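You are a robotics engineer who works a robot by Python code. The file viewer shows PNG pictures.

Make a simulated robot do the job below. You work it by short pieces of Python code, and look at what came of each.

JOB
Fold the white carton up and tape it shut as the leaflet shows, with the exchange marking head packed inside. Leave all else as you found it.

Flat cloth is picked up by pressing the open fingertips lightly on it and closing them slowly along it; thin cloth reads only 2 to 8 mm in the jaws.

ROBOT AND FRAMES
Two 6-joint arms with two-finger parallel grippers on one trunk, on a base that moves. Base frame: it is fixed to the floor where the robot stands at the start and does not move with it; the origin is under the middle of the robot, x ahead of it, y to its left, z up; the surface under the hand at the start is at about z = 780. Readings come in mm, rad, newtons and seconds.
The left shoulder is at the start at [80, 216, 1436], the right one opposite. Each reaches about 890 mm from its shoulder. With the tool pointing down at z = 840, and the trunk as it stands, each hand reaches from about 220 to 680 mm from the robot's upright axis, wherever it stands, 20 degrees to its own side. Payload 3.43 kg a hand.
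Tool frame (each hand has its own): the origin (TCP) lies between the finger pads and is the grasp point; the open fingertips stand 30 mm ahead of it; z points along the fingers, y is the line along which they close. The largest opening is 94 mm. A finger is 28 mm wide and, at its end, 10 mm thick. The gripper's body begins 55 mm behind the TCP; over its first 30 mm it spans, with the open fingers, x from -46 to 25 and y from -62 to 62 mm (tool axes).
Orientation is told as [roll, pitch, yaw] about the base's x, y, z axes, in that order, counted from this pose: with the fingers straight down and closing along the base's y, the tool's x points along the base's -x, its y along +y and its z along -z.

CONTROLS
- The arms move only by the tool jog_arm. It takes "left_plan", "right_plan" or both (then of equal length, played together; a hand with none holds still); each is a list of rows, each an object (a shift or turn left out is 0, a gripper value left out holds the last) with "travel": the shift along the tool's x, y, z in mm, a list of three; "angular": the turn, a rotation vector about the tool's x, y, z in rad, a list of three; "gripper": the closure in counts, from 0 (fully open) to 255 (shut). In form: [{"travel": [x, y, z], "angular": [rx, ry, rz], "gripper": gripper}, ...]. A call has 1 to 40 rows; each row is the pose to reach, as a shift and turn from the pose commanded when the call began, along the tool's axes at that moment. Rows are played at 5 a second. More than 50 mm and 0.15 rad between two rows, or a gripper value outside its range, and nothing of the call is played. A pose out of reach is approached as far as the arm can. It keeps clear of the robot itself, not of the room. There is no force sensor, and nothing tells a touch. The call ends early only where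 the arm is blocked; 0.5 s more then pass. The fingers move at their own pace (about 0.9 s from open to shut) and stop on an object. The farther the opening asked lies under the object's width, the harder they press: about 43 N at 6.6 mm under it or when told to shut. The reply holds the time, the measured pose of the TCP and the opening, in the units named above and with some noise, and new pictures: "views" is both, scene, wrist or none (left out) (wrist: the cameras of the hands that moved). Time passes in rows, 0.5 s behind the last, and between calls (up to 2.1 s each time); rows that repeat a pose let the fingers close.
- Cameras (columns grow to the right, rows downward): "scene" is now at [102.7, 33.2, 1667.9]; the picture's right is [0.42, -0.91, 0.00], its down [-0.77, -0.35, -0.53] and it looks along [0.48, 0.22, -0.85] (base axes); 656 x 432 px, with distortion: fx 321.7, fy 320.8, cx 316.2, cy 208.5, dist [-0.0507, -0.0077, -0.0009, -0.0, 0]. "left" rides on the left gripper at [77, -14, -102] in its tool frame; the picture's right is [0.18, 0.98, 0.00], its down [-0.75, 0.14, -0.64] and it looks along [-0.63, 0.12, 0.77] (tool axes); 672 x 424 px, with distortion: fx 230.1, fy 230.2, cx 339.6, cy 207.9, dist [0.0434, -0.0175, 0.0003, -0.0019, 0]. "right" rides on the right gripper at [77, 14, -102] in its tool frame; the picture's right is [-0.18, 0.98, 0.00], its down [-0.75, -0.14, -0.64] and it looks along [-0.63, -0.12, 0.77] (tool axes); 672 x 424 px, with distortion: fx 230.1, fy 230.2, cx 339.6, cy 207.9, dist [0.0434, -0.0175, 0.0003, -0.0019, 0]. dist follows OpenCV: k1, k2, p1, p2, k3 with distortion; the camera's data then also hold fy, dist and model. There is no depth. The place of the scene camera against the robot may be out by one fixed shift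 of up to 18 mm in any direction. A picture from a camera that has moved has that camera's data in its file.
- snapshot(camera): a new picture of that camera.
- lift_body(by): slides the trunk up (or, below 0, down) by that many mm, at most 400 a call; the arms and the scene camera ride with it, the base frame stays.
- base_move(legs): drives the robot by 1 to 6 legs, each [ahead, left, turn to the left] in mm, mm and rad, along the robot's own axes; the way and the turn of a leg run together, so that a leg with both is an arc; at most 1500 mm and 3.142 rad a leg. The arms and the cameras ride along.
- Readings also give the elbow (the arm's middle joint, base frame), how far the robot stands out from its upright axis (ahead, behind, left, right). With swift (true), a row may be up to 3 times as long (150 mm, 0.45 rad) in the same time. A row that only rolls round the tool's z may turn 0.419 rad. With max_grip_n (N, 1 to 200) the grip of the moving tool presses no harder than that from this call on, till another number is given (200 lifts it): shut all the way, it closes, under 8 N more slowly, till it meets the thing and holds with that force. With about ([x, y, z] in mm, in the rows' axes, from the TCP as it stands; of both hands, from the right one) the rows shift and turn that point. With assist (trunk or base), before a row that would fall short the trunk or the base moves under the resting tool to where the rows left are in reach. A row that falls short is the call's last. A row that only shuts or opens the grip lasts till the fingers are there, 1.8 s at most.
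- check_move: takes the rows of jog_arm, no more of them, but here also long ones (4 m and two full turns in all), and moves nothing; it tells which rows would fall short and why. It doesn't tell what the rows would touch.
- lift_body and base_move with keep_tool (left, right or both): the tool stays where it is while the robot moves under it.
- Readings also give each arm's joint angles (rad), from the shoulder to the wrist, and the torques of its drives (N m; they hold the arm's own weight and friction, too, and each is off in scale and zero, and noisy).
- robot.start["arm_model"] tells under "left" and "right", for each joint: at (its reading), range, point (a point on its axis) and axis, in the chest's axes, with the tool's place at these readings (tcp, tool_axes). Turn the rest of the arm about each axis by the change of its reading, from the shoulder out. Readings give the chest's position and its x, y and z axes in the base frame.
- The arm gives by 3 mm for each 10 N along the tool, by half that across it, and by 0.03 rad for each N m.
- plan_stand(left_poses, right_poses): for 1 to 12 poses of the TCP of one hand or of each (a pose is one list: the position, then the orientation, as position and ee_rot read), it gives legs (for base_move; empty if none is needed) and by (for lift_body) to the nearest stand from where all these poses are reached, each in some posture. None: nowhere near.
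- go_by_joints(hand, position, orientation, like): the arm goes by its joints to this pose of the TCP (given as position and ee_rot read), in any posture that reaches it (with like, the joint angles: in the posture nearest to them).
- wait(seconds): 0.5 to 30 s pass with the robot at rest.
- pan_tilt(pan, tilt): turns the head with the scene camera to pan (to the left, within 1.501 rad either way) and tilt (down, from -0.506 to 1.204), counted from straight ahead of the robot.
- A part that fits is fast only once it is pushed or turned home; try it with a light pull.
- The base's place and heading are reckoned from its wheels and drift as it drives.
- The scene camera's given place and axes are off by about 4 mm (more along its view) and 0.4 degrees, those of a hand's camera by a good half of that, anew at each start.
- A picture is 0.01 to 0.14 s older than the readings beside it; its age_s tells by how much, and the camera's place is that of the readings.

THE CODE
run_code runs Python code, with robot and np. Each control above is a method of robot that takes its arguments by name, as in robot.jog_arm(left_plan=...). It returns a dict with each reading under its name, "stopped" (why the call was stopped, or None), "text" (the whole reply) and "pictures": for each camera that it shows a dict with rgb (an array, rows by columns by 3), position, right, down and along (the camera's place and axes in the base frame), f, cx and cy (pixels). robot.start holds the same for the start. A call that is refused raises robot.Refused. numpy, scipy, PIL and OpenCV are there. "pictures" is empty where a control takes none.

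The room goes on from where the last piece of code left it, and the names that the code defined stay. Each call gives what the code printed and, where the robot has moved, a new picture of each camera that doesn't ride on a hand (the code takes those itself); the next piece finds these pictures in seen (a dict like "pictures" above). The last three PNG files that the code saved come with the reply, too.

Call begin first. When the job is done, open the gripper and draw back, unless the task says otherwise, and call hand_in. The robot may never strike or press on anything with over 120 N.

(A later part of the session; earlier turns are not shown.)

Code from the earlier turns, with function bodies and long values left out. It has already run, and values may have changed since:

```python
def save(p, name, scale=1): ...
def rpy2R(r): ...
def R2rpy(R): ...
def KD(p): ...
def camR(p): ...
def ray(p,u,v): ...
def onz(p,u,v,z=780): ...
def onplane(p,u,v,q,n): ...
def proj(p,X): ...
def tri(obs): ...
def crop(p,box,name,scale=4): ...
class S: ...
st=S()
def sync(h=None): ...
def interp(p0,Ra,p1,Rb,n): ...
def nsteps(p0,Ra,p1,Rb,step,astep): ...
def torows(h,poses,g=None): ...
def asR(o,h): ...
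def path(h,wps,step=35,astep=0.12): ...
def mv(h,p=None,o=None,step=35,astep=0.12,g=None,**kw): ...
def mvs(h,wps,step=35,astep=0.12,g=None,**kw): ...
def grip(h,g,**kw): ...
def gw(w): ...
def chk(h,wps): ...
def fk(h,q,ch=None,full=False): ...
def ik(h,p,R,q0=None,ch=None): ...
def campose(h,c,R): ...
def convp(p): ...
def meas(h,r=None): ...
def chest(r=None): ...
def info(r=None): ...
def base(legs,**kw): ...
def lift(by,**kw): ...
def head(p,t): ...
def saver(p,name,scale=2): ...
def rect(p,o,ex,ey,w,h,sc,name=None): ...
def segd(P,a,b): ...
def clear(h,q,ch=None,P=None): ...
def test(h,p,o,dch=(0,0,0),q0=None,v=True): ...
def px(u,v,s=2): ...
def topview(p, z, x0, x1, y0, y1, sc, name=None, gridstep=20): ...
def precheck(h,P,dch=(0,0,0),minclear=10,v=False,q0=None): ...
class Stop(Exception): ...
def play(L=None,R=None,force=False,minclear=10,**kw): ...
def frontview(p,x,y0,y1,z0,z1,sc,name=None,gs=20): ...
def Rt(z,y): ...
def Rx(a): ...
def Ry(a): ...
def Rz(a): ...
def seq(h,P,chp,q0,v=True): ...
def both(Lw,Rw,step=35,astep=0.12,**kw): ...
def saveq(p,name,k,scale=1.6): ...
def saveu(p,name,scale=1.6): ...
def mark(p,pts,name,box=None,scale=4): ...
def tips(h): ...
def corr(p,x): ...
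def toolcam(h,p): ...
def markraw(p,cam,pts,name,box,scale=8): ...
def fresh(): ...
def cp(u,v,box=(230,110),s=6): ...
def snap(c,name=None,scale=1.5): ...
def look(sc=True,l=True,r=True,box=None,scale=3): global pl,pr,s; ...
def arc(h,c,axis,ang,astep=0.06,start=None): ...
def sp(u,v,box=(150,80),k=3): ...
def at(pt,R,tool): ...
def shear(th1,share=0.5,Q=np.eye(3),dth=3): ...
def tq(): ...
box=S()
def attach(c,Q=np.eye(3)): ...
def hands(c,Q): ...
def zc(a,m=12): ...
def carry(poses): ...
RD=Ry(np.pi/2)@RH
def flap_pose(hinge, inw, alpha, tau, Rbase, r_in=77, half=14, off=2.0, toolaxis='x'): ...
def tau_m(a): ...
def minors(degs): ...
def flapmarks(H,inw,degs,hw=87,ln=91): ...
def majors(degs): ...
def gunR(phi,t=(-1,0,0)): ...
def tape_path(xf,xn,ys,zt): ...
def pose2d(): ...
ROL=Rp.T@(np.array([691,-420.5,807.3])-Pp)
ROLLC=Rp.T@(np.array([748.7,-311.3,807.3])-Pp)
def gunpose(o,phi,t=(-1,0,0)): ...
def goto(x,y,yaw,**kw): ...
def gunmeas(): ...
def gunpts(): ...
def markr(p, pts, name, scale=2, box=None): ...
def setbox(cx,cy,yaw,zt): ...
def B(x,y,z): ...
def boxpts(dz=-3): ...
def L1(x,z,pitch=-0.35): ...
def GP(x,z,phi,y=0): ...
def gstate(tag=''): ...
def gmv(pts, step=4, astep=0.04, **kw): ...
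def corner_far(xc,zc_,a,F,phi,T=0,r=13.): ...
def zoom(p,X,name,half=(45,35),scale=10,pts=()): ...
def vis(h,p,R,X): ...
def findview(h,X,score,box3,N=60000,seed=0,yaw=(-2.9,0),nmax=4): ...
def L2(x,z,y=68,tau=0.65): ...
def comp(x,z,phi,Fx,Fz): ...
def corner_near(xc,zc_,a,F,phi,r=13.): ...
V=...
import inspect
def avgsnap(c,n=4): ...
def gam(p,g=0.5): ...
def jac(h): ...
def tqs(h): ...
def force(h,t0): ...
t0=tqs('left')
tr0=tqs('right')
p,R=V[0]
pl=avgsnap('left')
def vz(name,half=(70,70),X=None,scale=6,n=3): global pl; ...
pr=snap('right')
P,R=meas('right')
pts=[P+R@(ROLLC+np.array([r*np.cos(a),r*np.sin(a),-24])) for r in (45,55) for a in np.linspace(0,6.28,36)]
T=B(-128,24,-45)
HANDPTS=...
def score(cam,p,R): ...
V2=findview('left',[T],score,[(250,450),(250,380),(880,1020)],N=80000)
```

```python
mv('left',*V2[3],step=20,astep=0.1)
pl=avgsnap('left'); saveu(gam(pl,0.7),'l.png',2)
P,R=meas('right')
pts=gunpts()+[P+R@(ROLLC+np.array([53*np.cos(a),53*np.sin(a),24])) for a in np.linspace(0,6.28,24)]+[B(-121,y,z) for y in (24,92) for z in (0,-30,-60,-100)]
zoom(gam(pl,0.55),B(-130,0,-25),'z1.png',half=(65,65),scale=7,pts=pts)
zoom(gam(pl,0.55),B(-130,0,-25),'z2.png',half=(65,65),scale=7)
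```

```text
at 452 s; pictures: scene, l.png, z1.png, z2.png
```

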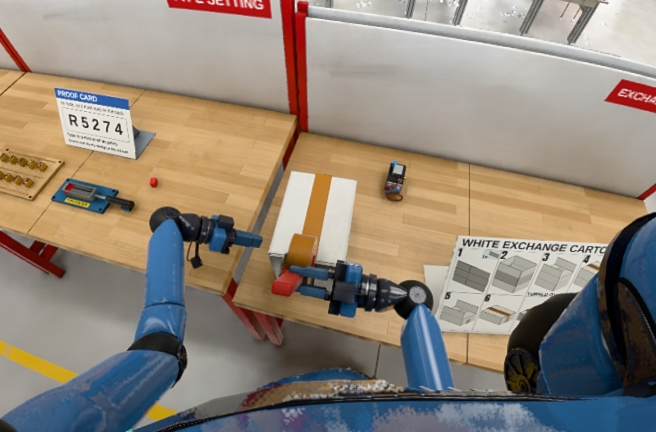

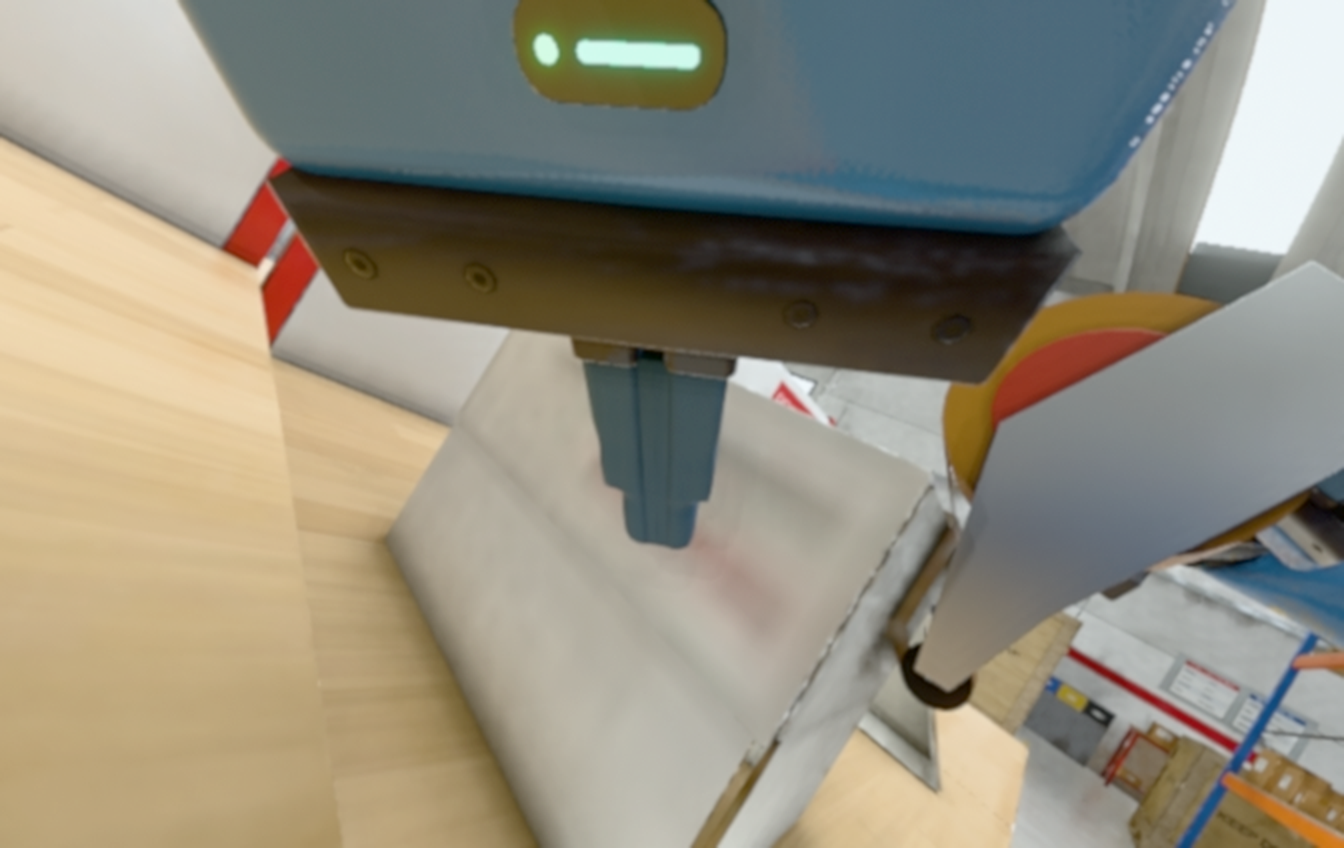

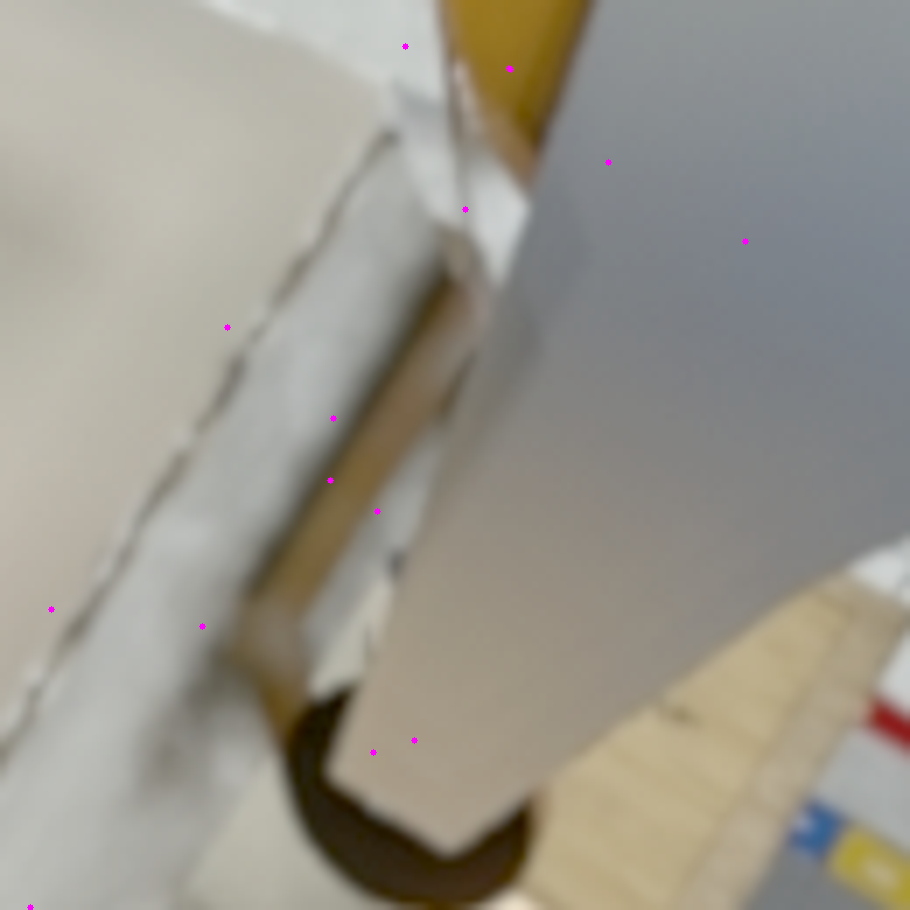

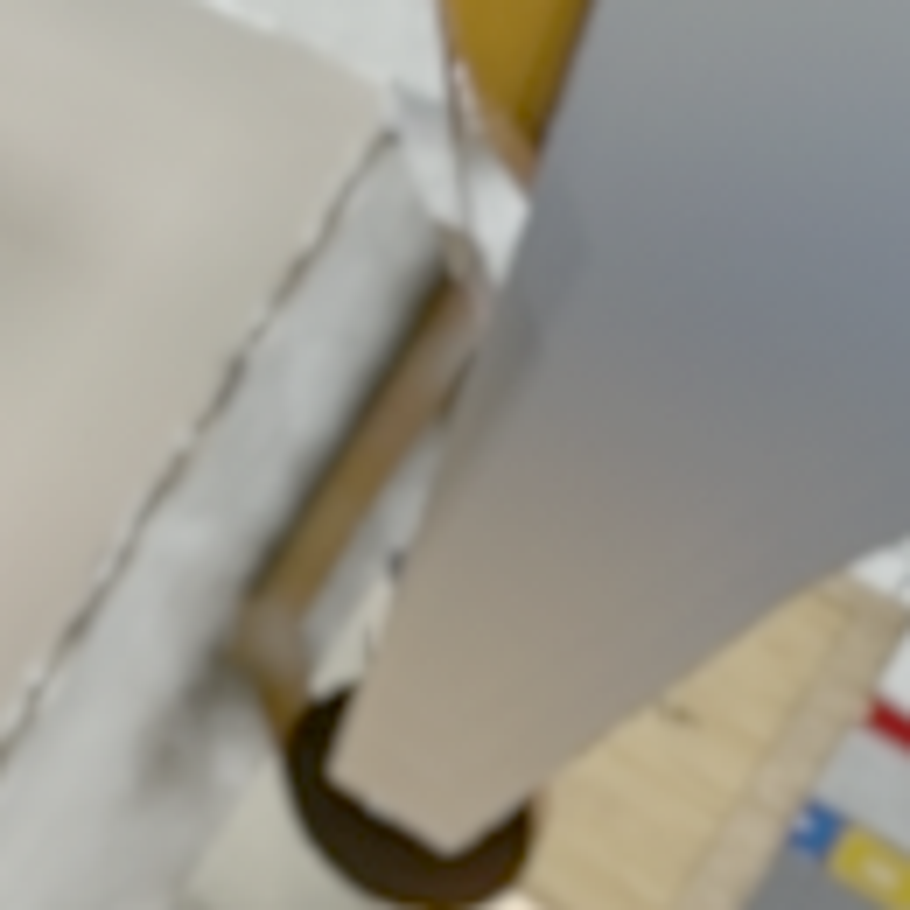

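```python
def vz(name,half=(60,70),X=None,scale=7,n=3):
    global pl
    pl=avgsnap('left',n); zoom(gam(pl,0.55),B(-130,0,-55) if X is None else X,name,half=half,scale=scale)
gmv([(-141,-63,48)],step=2); gmv([(-136,-66,48)],step=2); gstate(); vz('z1.png')
gmv([(-135,-88,47)],step=3); gstate(); vz('z2.png')
gmv([(-135,-88,42)],step=3,astep=0.02); gstate(); vz('z3.png')
```

```text
cmd [-136.   -0.  -66.] is [-135.7   -1.   -64.4] d [ 0.3 -1.   1.6] rot [-0.001  0.002  0.007] q7 tq -0.26 w 21.7 Lerr [0.2 0.9 1.2]
 cmd [-135.   -0.  -88.] is [-132.7   -2.2  -85.8] d [ 2.3 -2.2  2.2] rot [-0.005  0.004 -0.004] q7 tq -0.22 w 21.7 Lerr [0.2 0.9 1.2]
 cmd [-135.   -0.  -88.] is [-134.    -0.7  -86.6] d [ 1.  -0.7  1.4] rot [ 0.001 -0.002 -0.005] q7 tq -0.28 w 21.7 Lerr [0.1 0.8 1.2]
at 458 s; pictures: scene, z1.png, z2.png, z3.png
```

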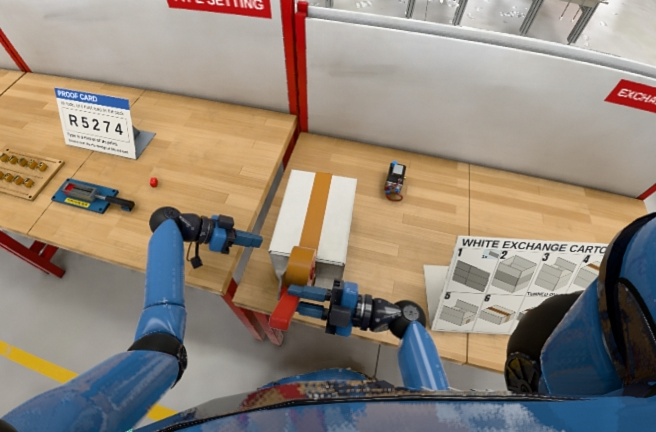

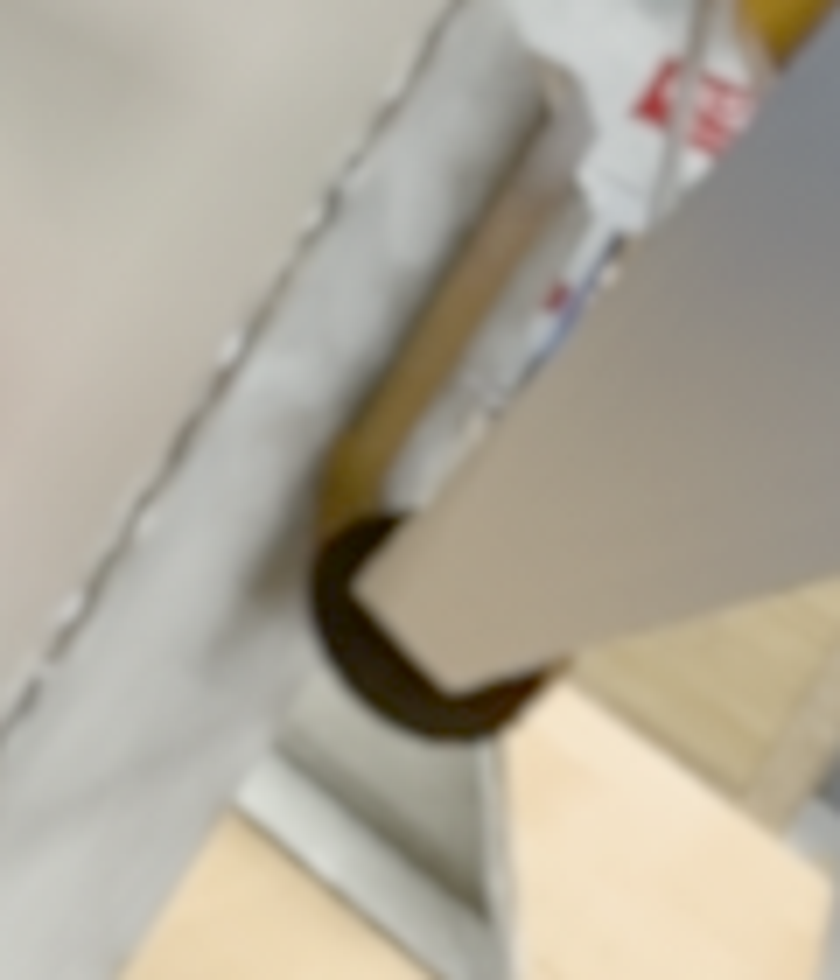

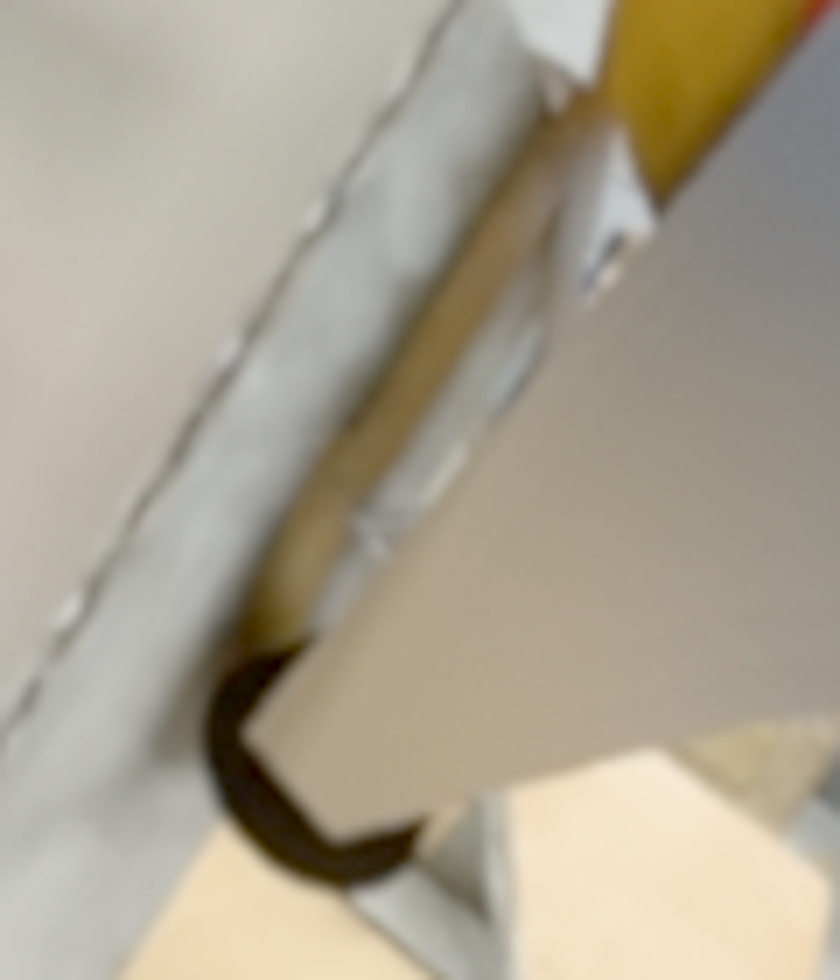

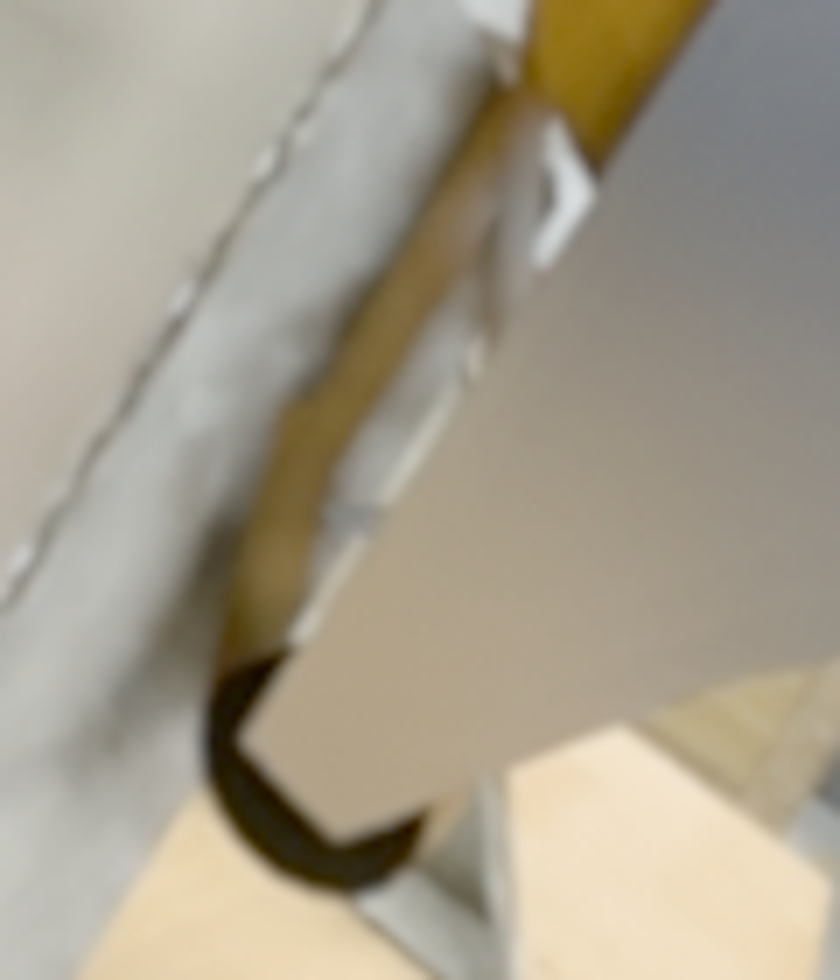

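```python
gmv([(-138,-84,50),(-138,-60,53)],step=3); gstate(); vz('z1.png')
s=avgsnap('scene')
topview(s,974,300,660,50,330,2.5,'t.png')
```

```text
cmd [-138.    0.  -60.] is [-136.1   -1.2  -57.3] d [ 1.9 -1.2  2.7] rot [-0.003  0.001  0.   ] q7 tq -0.17 w 21.7 Lerr [0.1 0.8 1.2]
at 461 s; pictures: scene, z1.png, t.png
```

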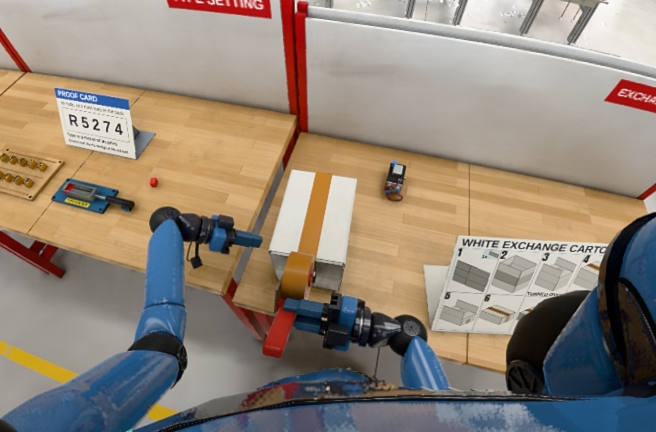

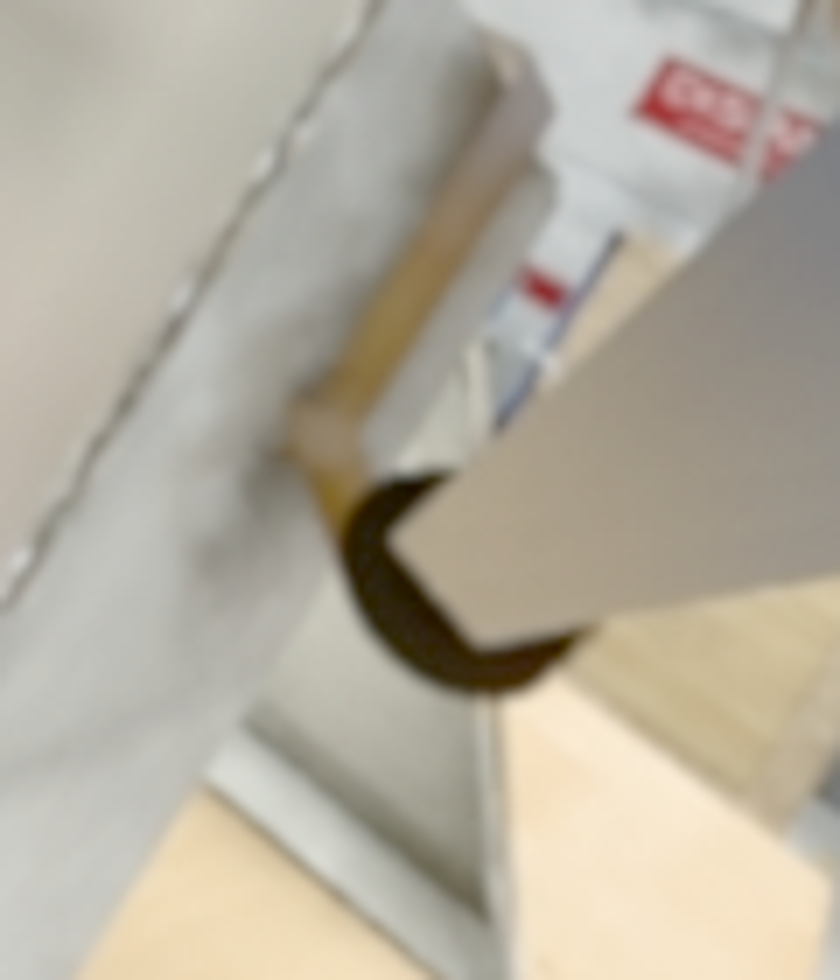

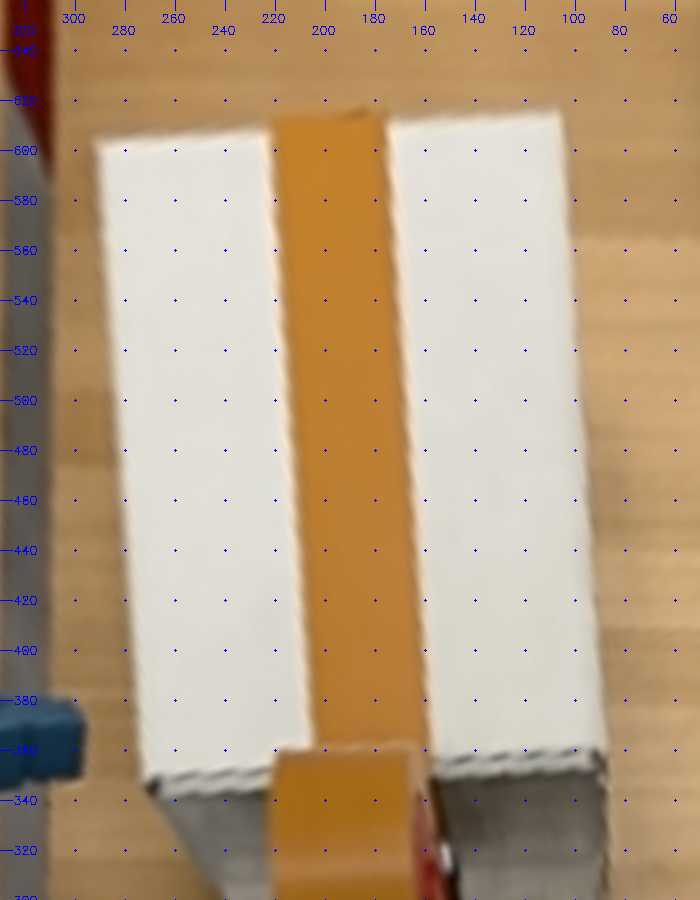

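```python
def regun():
    pc,Rc=st.cmd['right']; oc=box.Q.T@(pc+Rc@ROL-box.c); st.g=np.array([oc[0],oc[2],st.g[2]]); print('roller in box',np.round(oc,1))
setbox(478,190,np.radians(4.1),975); regun()
gmv([(-152,-58,53)],step=2)
def hold(x=25,z=-9,y=48):
    global t0
    mvs('left',[L2(x,25,y=y),L2(x,5,y=y)],step=12)
    t0=tqs('left')
    mv('left',*L2(x,z,y=y),step=2.5); print('hold',np.round(meas('left')[0]-st.cmd['left'][0],1),np.round(force('left',t0),1))
p,R=V[0]
mvs('left',[(p+np.array([50,20,70]),R),L2(15,50,y=90)],step=25,astep=0.1)
grip('left',gw(80)); hold()
tr0=tqs('right')
for x in (-149,-146,-143,-140,-137):
    gmv([(x,-58,53)],step=2); gstate(str(x)); F=force('right',tr0); print('   F',np.round(F,1))
    if F[0]>5.5: break
```

```text
roller in box [-156.6    2.   -60. ]
hold [0.5 0.9 7.2] [  2.2   0.1 -11.4]
-149 cmd [-149.    0.  -58.] is [-147.8   -0.8  -57.6] d [ 1.2 -0.8  0.4] rot [-0.005 -0.001 -0.002] q7 tq -0.18 w 21.7 Lerr [0.5 0.9 7.2]
   F [-0.3  0.9 -1.5]
-146 cmd [-146.    0.  -58.] is [-145.5   -1.   -56.2] d [ 0.5 -1.   1.8] rot [-0.004 -0.002  0.004] q7 tq -0.46 w 21.7 Lerr [0.5 0.9 7.2]
   F [-1.3 -1.3  0.5]
-143 cmd [-143.   -0.  -58.] is [-145.4   -1.2  -58.3] d [-2.4 -1.2 -0.3] rot [-0.005 -0.     0.019] q7 tq -0.58 w 21.7 Lerr [0.6 0.8 7.3]
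   F [ 4.2  5.6 -1.3]
-140 cmd [-140.    0.  -58.] is [-144.3   -0.3  -60.2] d [-4.3 -0.3 -2.2] rot [-0.007 -0.001  0.026] q7 tq -0.95 w 21.7 Lerr [1.4 0.1 7. ]
   F [ 5.5  0.8 -0.2]
at 473 s; pictures: scene
```

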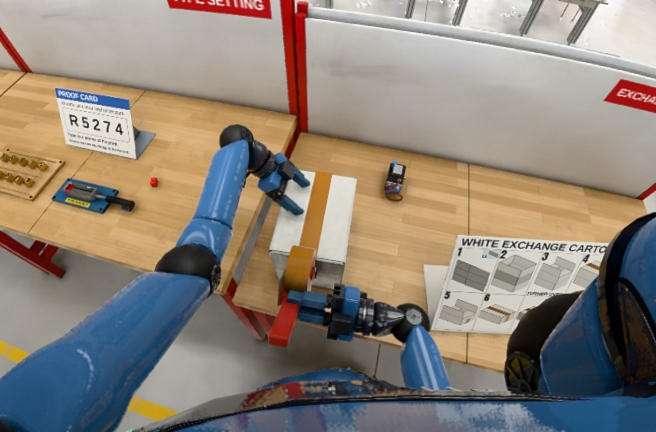

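```python
for x,z,ph in ((-140,-58,48),(-140,-58,44),(-140,-58,41),(-140.5,-58,38),(-141.5,-58,35)):
    gmv([(x,z,ph)],step=2,astep=0.025); gstate(str(ph)); F=force('right',tr0); print('   F',np.round(F,1),'L',np.round(force('left',t0),1))
    if F[0]>11: break
look(r=False)
```

```text
48 cmd [-140.    0.  -58.] is [-144.4    0.1  -58.6] d [-4.4  0.1 -0.6] rot [-0.008 -0.003  0.022] q7 tq -0.93 w 21.7 Lerr [1.5 0.1 7. ]
   F [ 7.3  8.1 -0.1] L [ -0.5   0.5 -10.2]
44 cmd [-140.    0.  -58.] is [-144.1   -1.3  -58.7] d [-4.1 -1.3 -0.7] rot [-0.003 -0.005  0.023] q7 tq -0.87 w 21.7 Lerr [1.5 0.1 7. ]
   F [ 7.1  2.9 -0. ] L [ -1.    0.3 -10.6]
41 cmd [-140.    0.  -58.] is [-145.3   -1.1  -59.2] d [-5.3 -1.1 -1.2] rot [-0.004 -0.003  0.022] q7 tq -0.67 w 21.7 Lerr [1.5 0.1 7. ]
   F [ 6.9  6.  -0.3] L [ -0.8  -0.1 -10.2]
38 cmd [-140.5    0.   -58. ] is [-146.3   -1.2  -57.6] d [-5.8 -1.2  0.4] rot [-0.004 -0.002  0.025] q7 tq -0.77 w 21.7 Lerr [2.  0.1 7. ]
   F [10.6  9.4 -1.3] L [-3.3  0.3 -9.3]
35 cmd [-141.5   -0.   -58. ] is [-146.7   -1.8  -57.7] d [-5.2 -1.8  0.3] rot [-0.006  0.001  0.024] q7 tq -0.85 w 21.7 Lerr [2.8 1.6 6.5]
   F [12.9 11.  -1.1] L [-3.7  0.3 -9.4]
at 478 s; pictures: scene, l.png, s.png
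```

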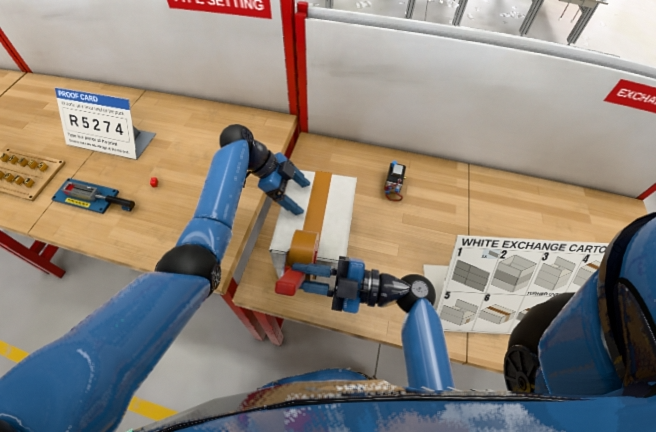

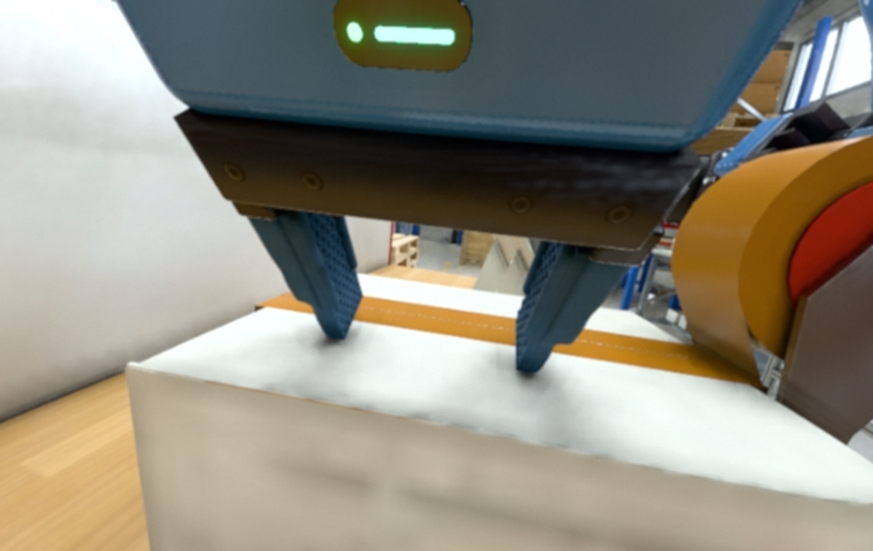

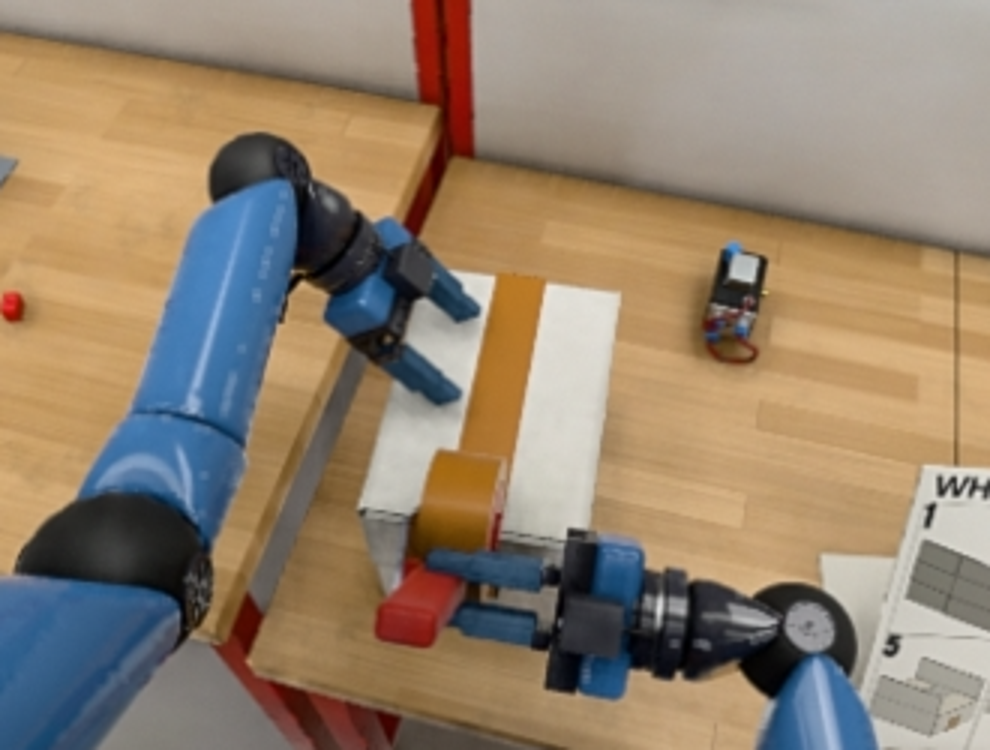

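```python
gmv([(-150,-58,38),(-158,-58,50)],step=3); gstate()
def toview(which=0,x=25):
    mvs('left',[L2(x,10,y=48),L2(15,50,y=90)],step=15)
    grip('left',255)
    p,R=V[0]; p=p+np.array([15,5,0.])
    mvs('left',[(p+np.array([30,15,80]),R),(p,R)],step=25,astep=0.1)
toview()
vz('z1.png',X=B(-140,0,-40)); saveu(pl,'l.png',2)
```

```text
cmd [-158.    0.  -58.] is [-158.6   -1.4  -57.6] d [-0.6 -1.4  0.4] rot [ 0.001 -0.     0.004] q7 tq -0.28 w 21.7 Lerr [2.8 1.7 6.5]
at 487 s; pictures: scene, z1.png, l.png
```

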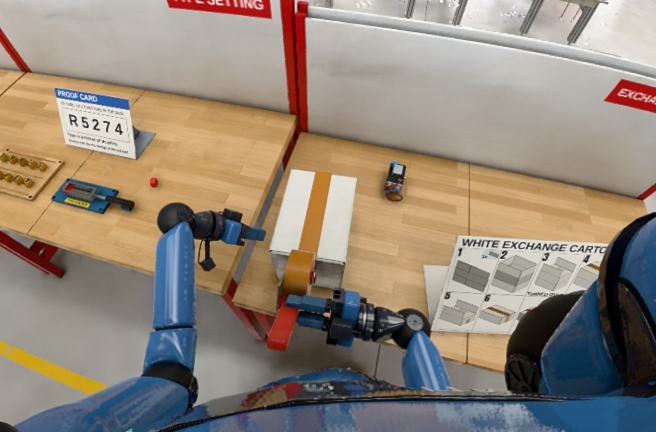

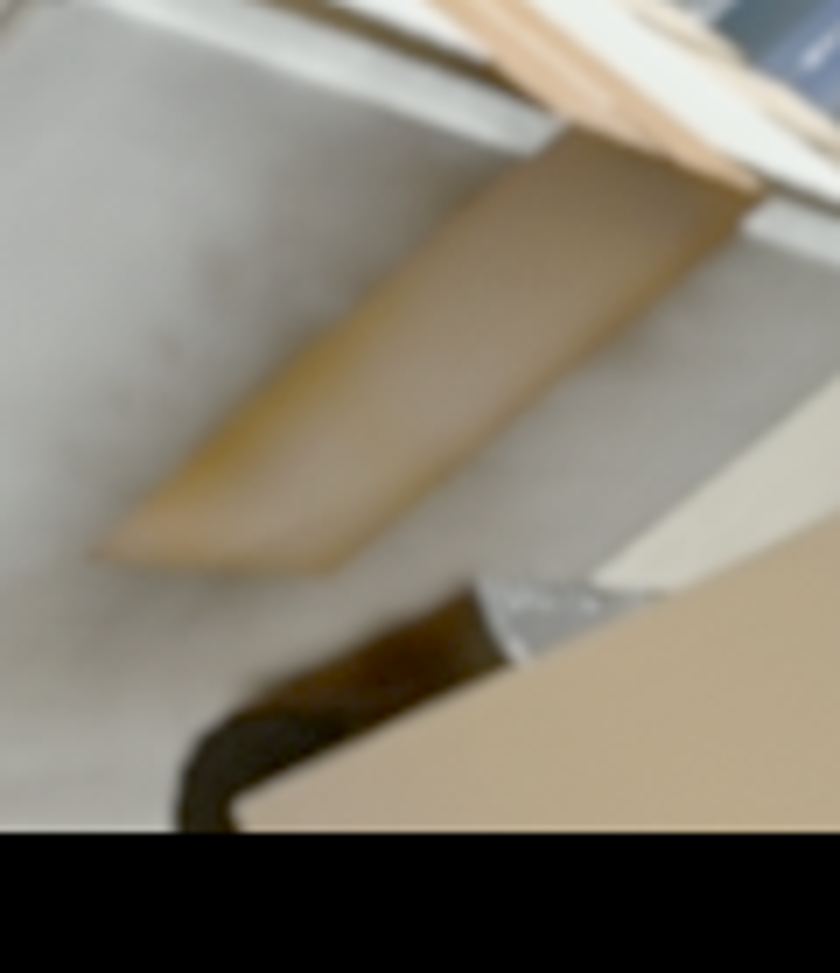

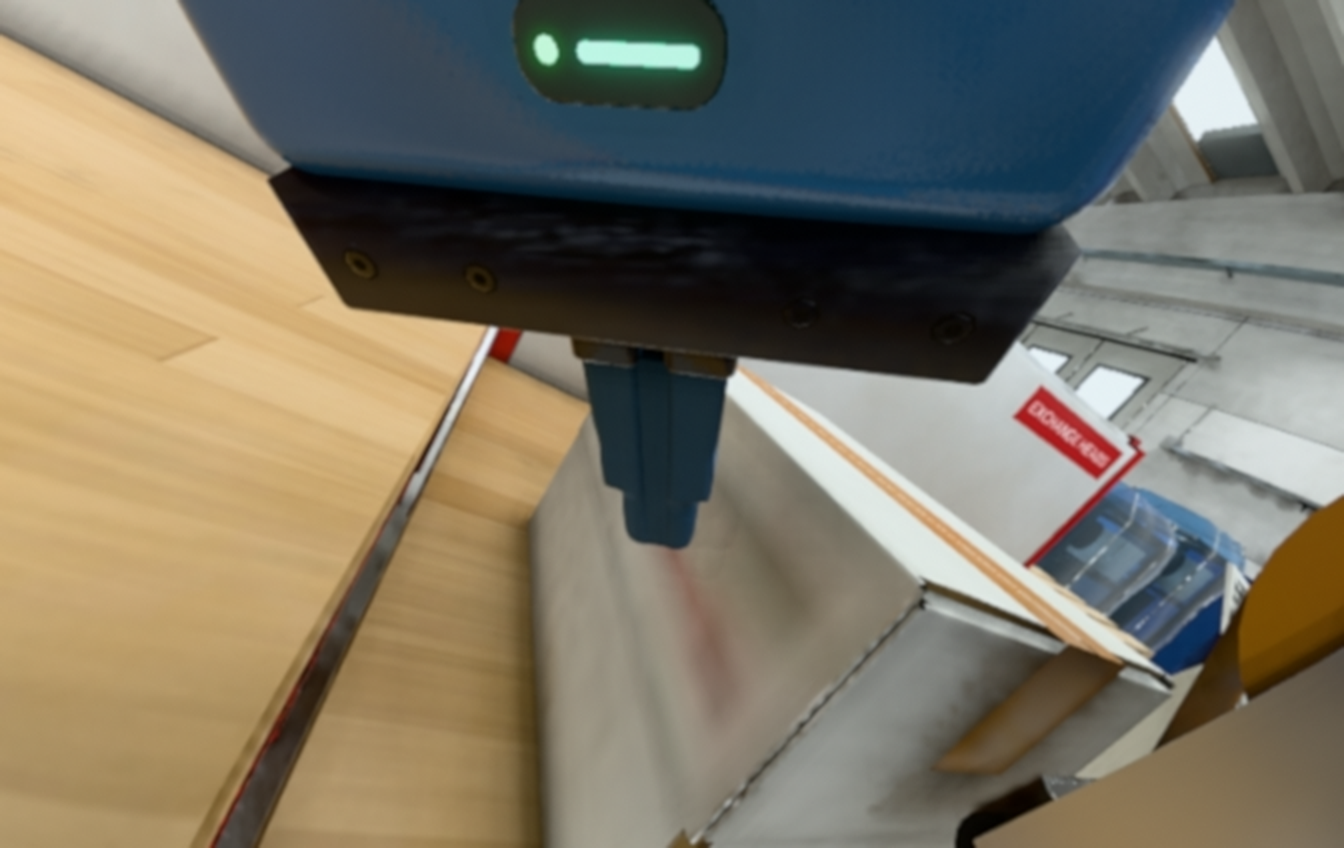

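```python
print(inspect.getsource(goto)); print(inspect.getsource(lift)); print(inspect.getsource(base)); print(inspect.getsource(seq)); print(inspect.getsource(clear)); print(pose2d())
p,R=st.cmd['left']
mvs('left',[(p+np.array([-10,40,120]),R),((330,430,1100),rpy2R((0,-0.6,0.3)))],step=30)
gmv([(-175,-50,50),(-175,90,35),(-20,100,0)],step=20,astep=0.08)
print(meas('right')); info()
```

```text
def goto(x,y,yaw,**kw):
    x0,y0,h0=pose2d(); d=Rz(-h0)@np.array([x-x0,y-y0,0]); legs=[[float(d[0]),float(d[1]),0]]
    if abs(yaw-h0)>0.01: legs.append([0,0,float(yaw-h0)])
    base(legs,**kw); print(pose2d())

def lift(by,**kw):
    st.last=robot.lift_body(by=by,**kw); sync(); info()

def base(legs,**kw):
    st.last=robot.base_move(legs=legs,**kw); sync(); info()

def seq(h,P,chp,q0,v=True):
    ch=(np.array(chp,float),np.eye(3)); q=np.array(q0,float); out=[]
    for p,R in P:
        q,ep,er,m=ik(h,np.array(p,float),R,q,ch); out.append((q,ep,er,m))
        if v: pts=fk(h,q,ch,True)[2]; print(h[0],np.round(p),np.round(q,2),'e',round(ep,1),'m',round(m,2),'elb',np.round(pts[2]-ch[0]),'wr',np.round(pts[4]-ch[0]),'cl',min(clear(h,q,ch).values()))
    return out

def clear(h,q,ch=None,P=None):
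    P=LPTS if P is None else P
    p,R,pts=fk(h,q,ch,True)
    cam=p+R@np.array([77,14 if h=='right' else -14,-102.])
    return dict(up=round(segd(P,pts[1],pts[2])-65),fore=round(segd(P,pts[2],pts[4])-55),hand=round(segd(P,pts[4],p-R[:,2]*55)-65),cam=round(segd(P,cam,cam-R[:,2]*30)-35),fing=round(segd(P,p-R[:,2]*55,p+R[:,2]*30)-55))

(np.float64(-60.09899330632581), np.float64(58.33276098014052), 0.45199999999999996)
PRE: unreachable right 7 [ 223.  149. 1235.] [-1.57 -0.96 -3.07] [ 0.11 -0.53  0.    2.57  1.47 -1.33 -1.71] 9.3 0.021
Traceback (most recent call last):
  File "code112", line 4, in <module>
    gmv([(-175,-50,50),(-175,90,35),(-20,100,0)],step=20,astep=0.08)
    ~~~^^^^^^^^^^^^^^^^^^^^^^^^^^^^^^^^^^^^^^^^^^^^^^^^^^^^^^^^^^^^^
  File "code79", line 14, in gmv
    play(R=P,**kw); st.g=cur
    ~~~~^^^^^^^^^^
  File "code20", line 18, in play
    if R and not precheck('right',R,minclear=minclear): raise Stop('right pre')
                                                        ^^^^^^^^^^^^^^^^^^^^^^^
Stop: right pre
at 490 s; pictures: scene
```

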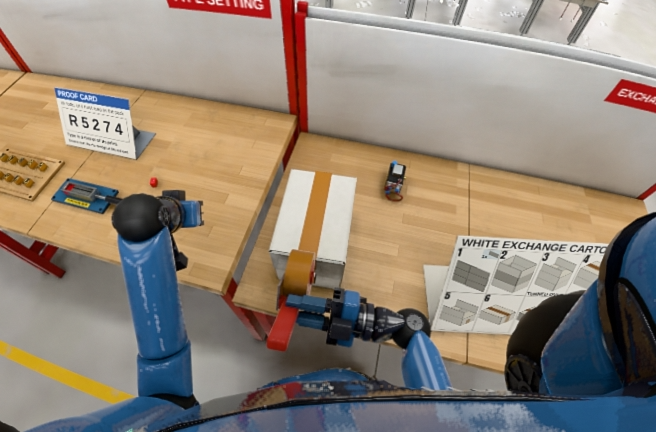

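```python
gmv([(-165,-40,48),(-165,30,20),(-120,60,5),(40,70,0)],step=20,astep=0.08)
print(meas('right')); info()
lift(1498-chest()[0][2])
G=(29,-47.7,0.383)
x0,y0,h0=pose2d()
# the carry pose of the gun at stand G, told for the present stand
def rebase(p,R,frm,to):
    d=Rz(-frm[2])@(np.array(p,float)-[frm[0],frm[1],0]); return Rz(to[2])@d+[to[0],to[1],0],Rz(to[2]-frm[2])@R
pc,Rc=rebase((660,150,1250),Rx(np.pi/2)@RD,G,(x0,y0,h0)); print(pc,R2rpy(Rc),meas('right')[0],meas('left')[0])
test('right',pc,Rc)
```

```text
(array([ 550.339,  170.932, 1232.7  ]), array([[-0.   , -0.997, -0.072],
       [-0.   , -0.072,  0.997],
       [-1.   ,  0.   , -0.   ]]))
l [ 329.7  428.7 1100.7] [ 0.004 -0.6    0.294] w 0.0 q [-0.1   0.06  0.    2.24  0.03 -1.7  -0.04] err [-0.3 -1.3  0.7] [ 0.003  0.001 -0.004]
r [ 550.3  170.9 1232.7] [ 0.452 -1.571  1.192] w 21.7 q [ 0.3   0.37  0.    1.68  1.54 -1.5  -1.09] err [ 0.2 -1.6  1.1] [-0.     0.     0.001]
t 495.3 stopped None chest [ -60.   56. 1446.] hd 0.452
l [ 332.3  429.4 1153.1] [ 0.004 -0.6    0.294] w 0.0 q [-0.1   0.07  0.    2.25  0.03 -1.72 -0.04] err [0. 0. 0.] [0. 0. 0.]
r [ 552.   170.9 1283.5] [ 2.949 -1.569 -1.303] w 21.7 q [ 0.3   0.38  0.    1.68  1.54 -1.5  -1.09] err [0. 0. 0.] [0. 0. 0.]
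t 496.5 stopped None chest [ -60.   56. 1493.] hd 0.452
solution.py:74: UserWarning: Gimbal lock detected. Setting third angle to zero since it is not possible to uniquely determine all angles.
[ 555.769  299.067 1250.   ] [ 1.64  -1.571  0.   ] [ 551.987  170.877 1283.5  ] [ 332.298  429.393 1153.1  ]
r [ 556.  299. 1250.] q [ 0.05  0.45  0.    1.44  1.46 -1.25 -1.23] err 0.0 0.0 margin 0.75 elbow [ 282.  -28. 1183.] {'up': 179, 'fore': 177, 'hand': 272, 'cam': 317, 'fing': 398}
at 496 s; pictures: scene
```

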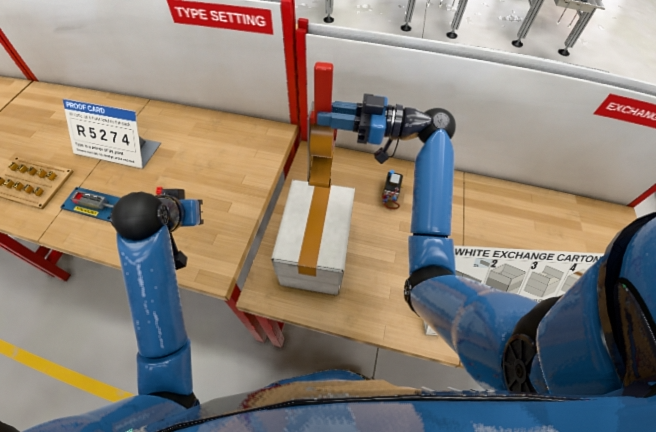

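```python
def clear_at(S,dz=0):
    c,C=chest(); c2,C2=rebase(c,C,pose2d(),S); c2=c2+[0,0,dz]
    for h in('left','right'):
        q=st.last[h+'_joint angles']; print(h,clear(h,q,(c2,C2)),np.round(fk(h,q,(c2,C2))[0]))
clear_at(G); clear_at((G[0],G[1],0.452))
goto(*G)
```

```text
left {'up': 440, 'fore': 428, 'hand': 395, 'cam': 407, 'fing': 397} [ 443.  295. 1152.]
right {'up': 96, 'fore': 97, 'hand': 238, 'cam': 212, 'fing': 274} [ 646.   22. 1285.]
left {'up': 453, 'fore': 447, 'hand': 422, 'cam': 431, 'fing': 425} [ 418.  323. 1152.]
right {'up': 88, 'fore': 91, 'hand': 248, 'cam': 224, 'fing': 290} [ 640.   65. 1285.]
l [ 444.2  293.1 1152.9] [ 0.004 -0.602  0.224] w 0.0 q [-0.1   0.07  0.    2.25  0.03 -1.72 -0.04] err [0. 0. 0.] [0. 0. 0.]
r [ 647.9   19.8 1284.7] [ 3.062 -1.57  -1.488] w 21.7 q [ 0.3   0.38  0.    1.68  1.54 -1.5  -1.08] err [0. 0. 0.] [0. 0. 0.]
t 498.9 stopped None chest [  32.  -53. 1493.] hd 0.383
(np.float64(29.17763759345423), np.float64(-53.35583814790136), 0.383)
at 499 s; pictures: scene
```

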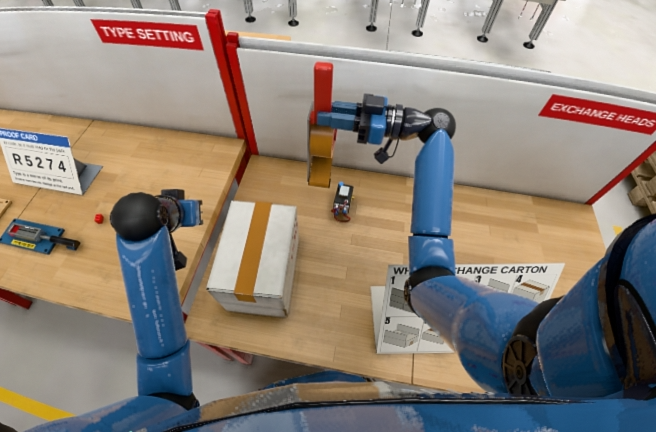

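```python
T=B(131,0,-30); T2=B(131,0,-65)
def score(cam,p,R):
    cb=box.Q.T@(cam-box.c)
    if cb[0]<165: return None
    W=p+HANDPTS@R.T; Wb=(W-box.c)@box.Q
    if np.any((abs(Wb[:,1])<125)&(Wb[:,0]<165)&(Wb[:,2]<30)) or np.any(W[:,2]<900) or np.any(W[:,1]<110) or np.any(W[:,0]>880): return None
    d=T-cam; r=np.linalg.norm(d)
    return (cb[0]-131)/r**2*1000
V3=findview('left',[T,T2],score,[(620,800),(150,350),(930,1120)],N=150000,yaw=(-3.14,0))
```

```text
2.4 [ 735.  171. 1004.] [ 0.7  -0.17 -1.39] [-0.39  0.73  0.    0.68  0.01 -0.69 -1.32] cam [ 654.  247. 1068.]
2.4 [ 668.  175. 1043.] [ 0.81 -0.27 -2.42] [-0.15  0.77  0.    0.67  0.85 -1.3  -2.72] cam [ 689.  292. 1091.]
2.4 [ 681.  166. 1027.] [ 0.55 -0.34 -2.05] [-0.23  0.79  0.    0.67  0.61 -1.22 -2.25] cam [ 681.  281. 1083.]
2.4 [ 715.  181. 1009.] [ 0.64 -0.02 -1.89] [-0.3   0.71  0.    0.76  0.31 -0.9  -2.08] cam [ 681.  274. 1090.]
at 499 s; pictures: none, as the robot has not moved
```

```python
p,R=V3[2]
mvs('left',[(p+np.array([-60,50,50]),R),(p,R)],step=30,astep=0.12)
pl=avgsnap('left',3); saveu(gam(pl,0.8),'l.png',2)
zoom(gam(pl,0.7),T,'z1.png',half=(70,60),scale=7,pts=[B(131,y,z) for y in(-24,24) for z in (0,-30,-60)])
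```

```text
at 504 s; pictures: scene, l.png, z1.png
```

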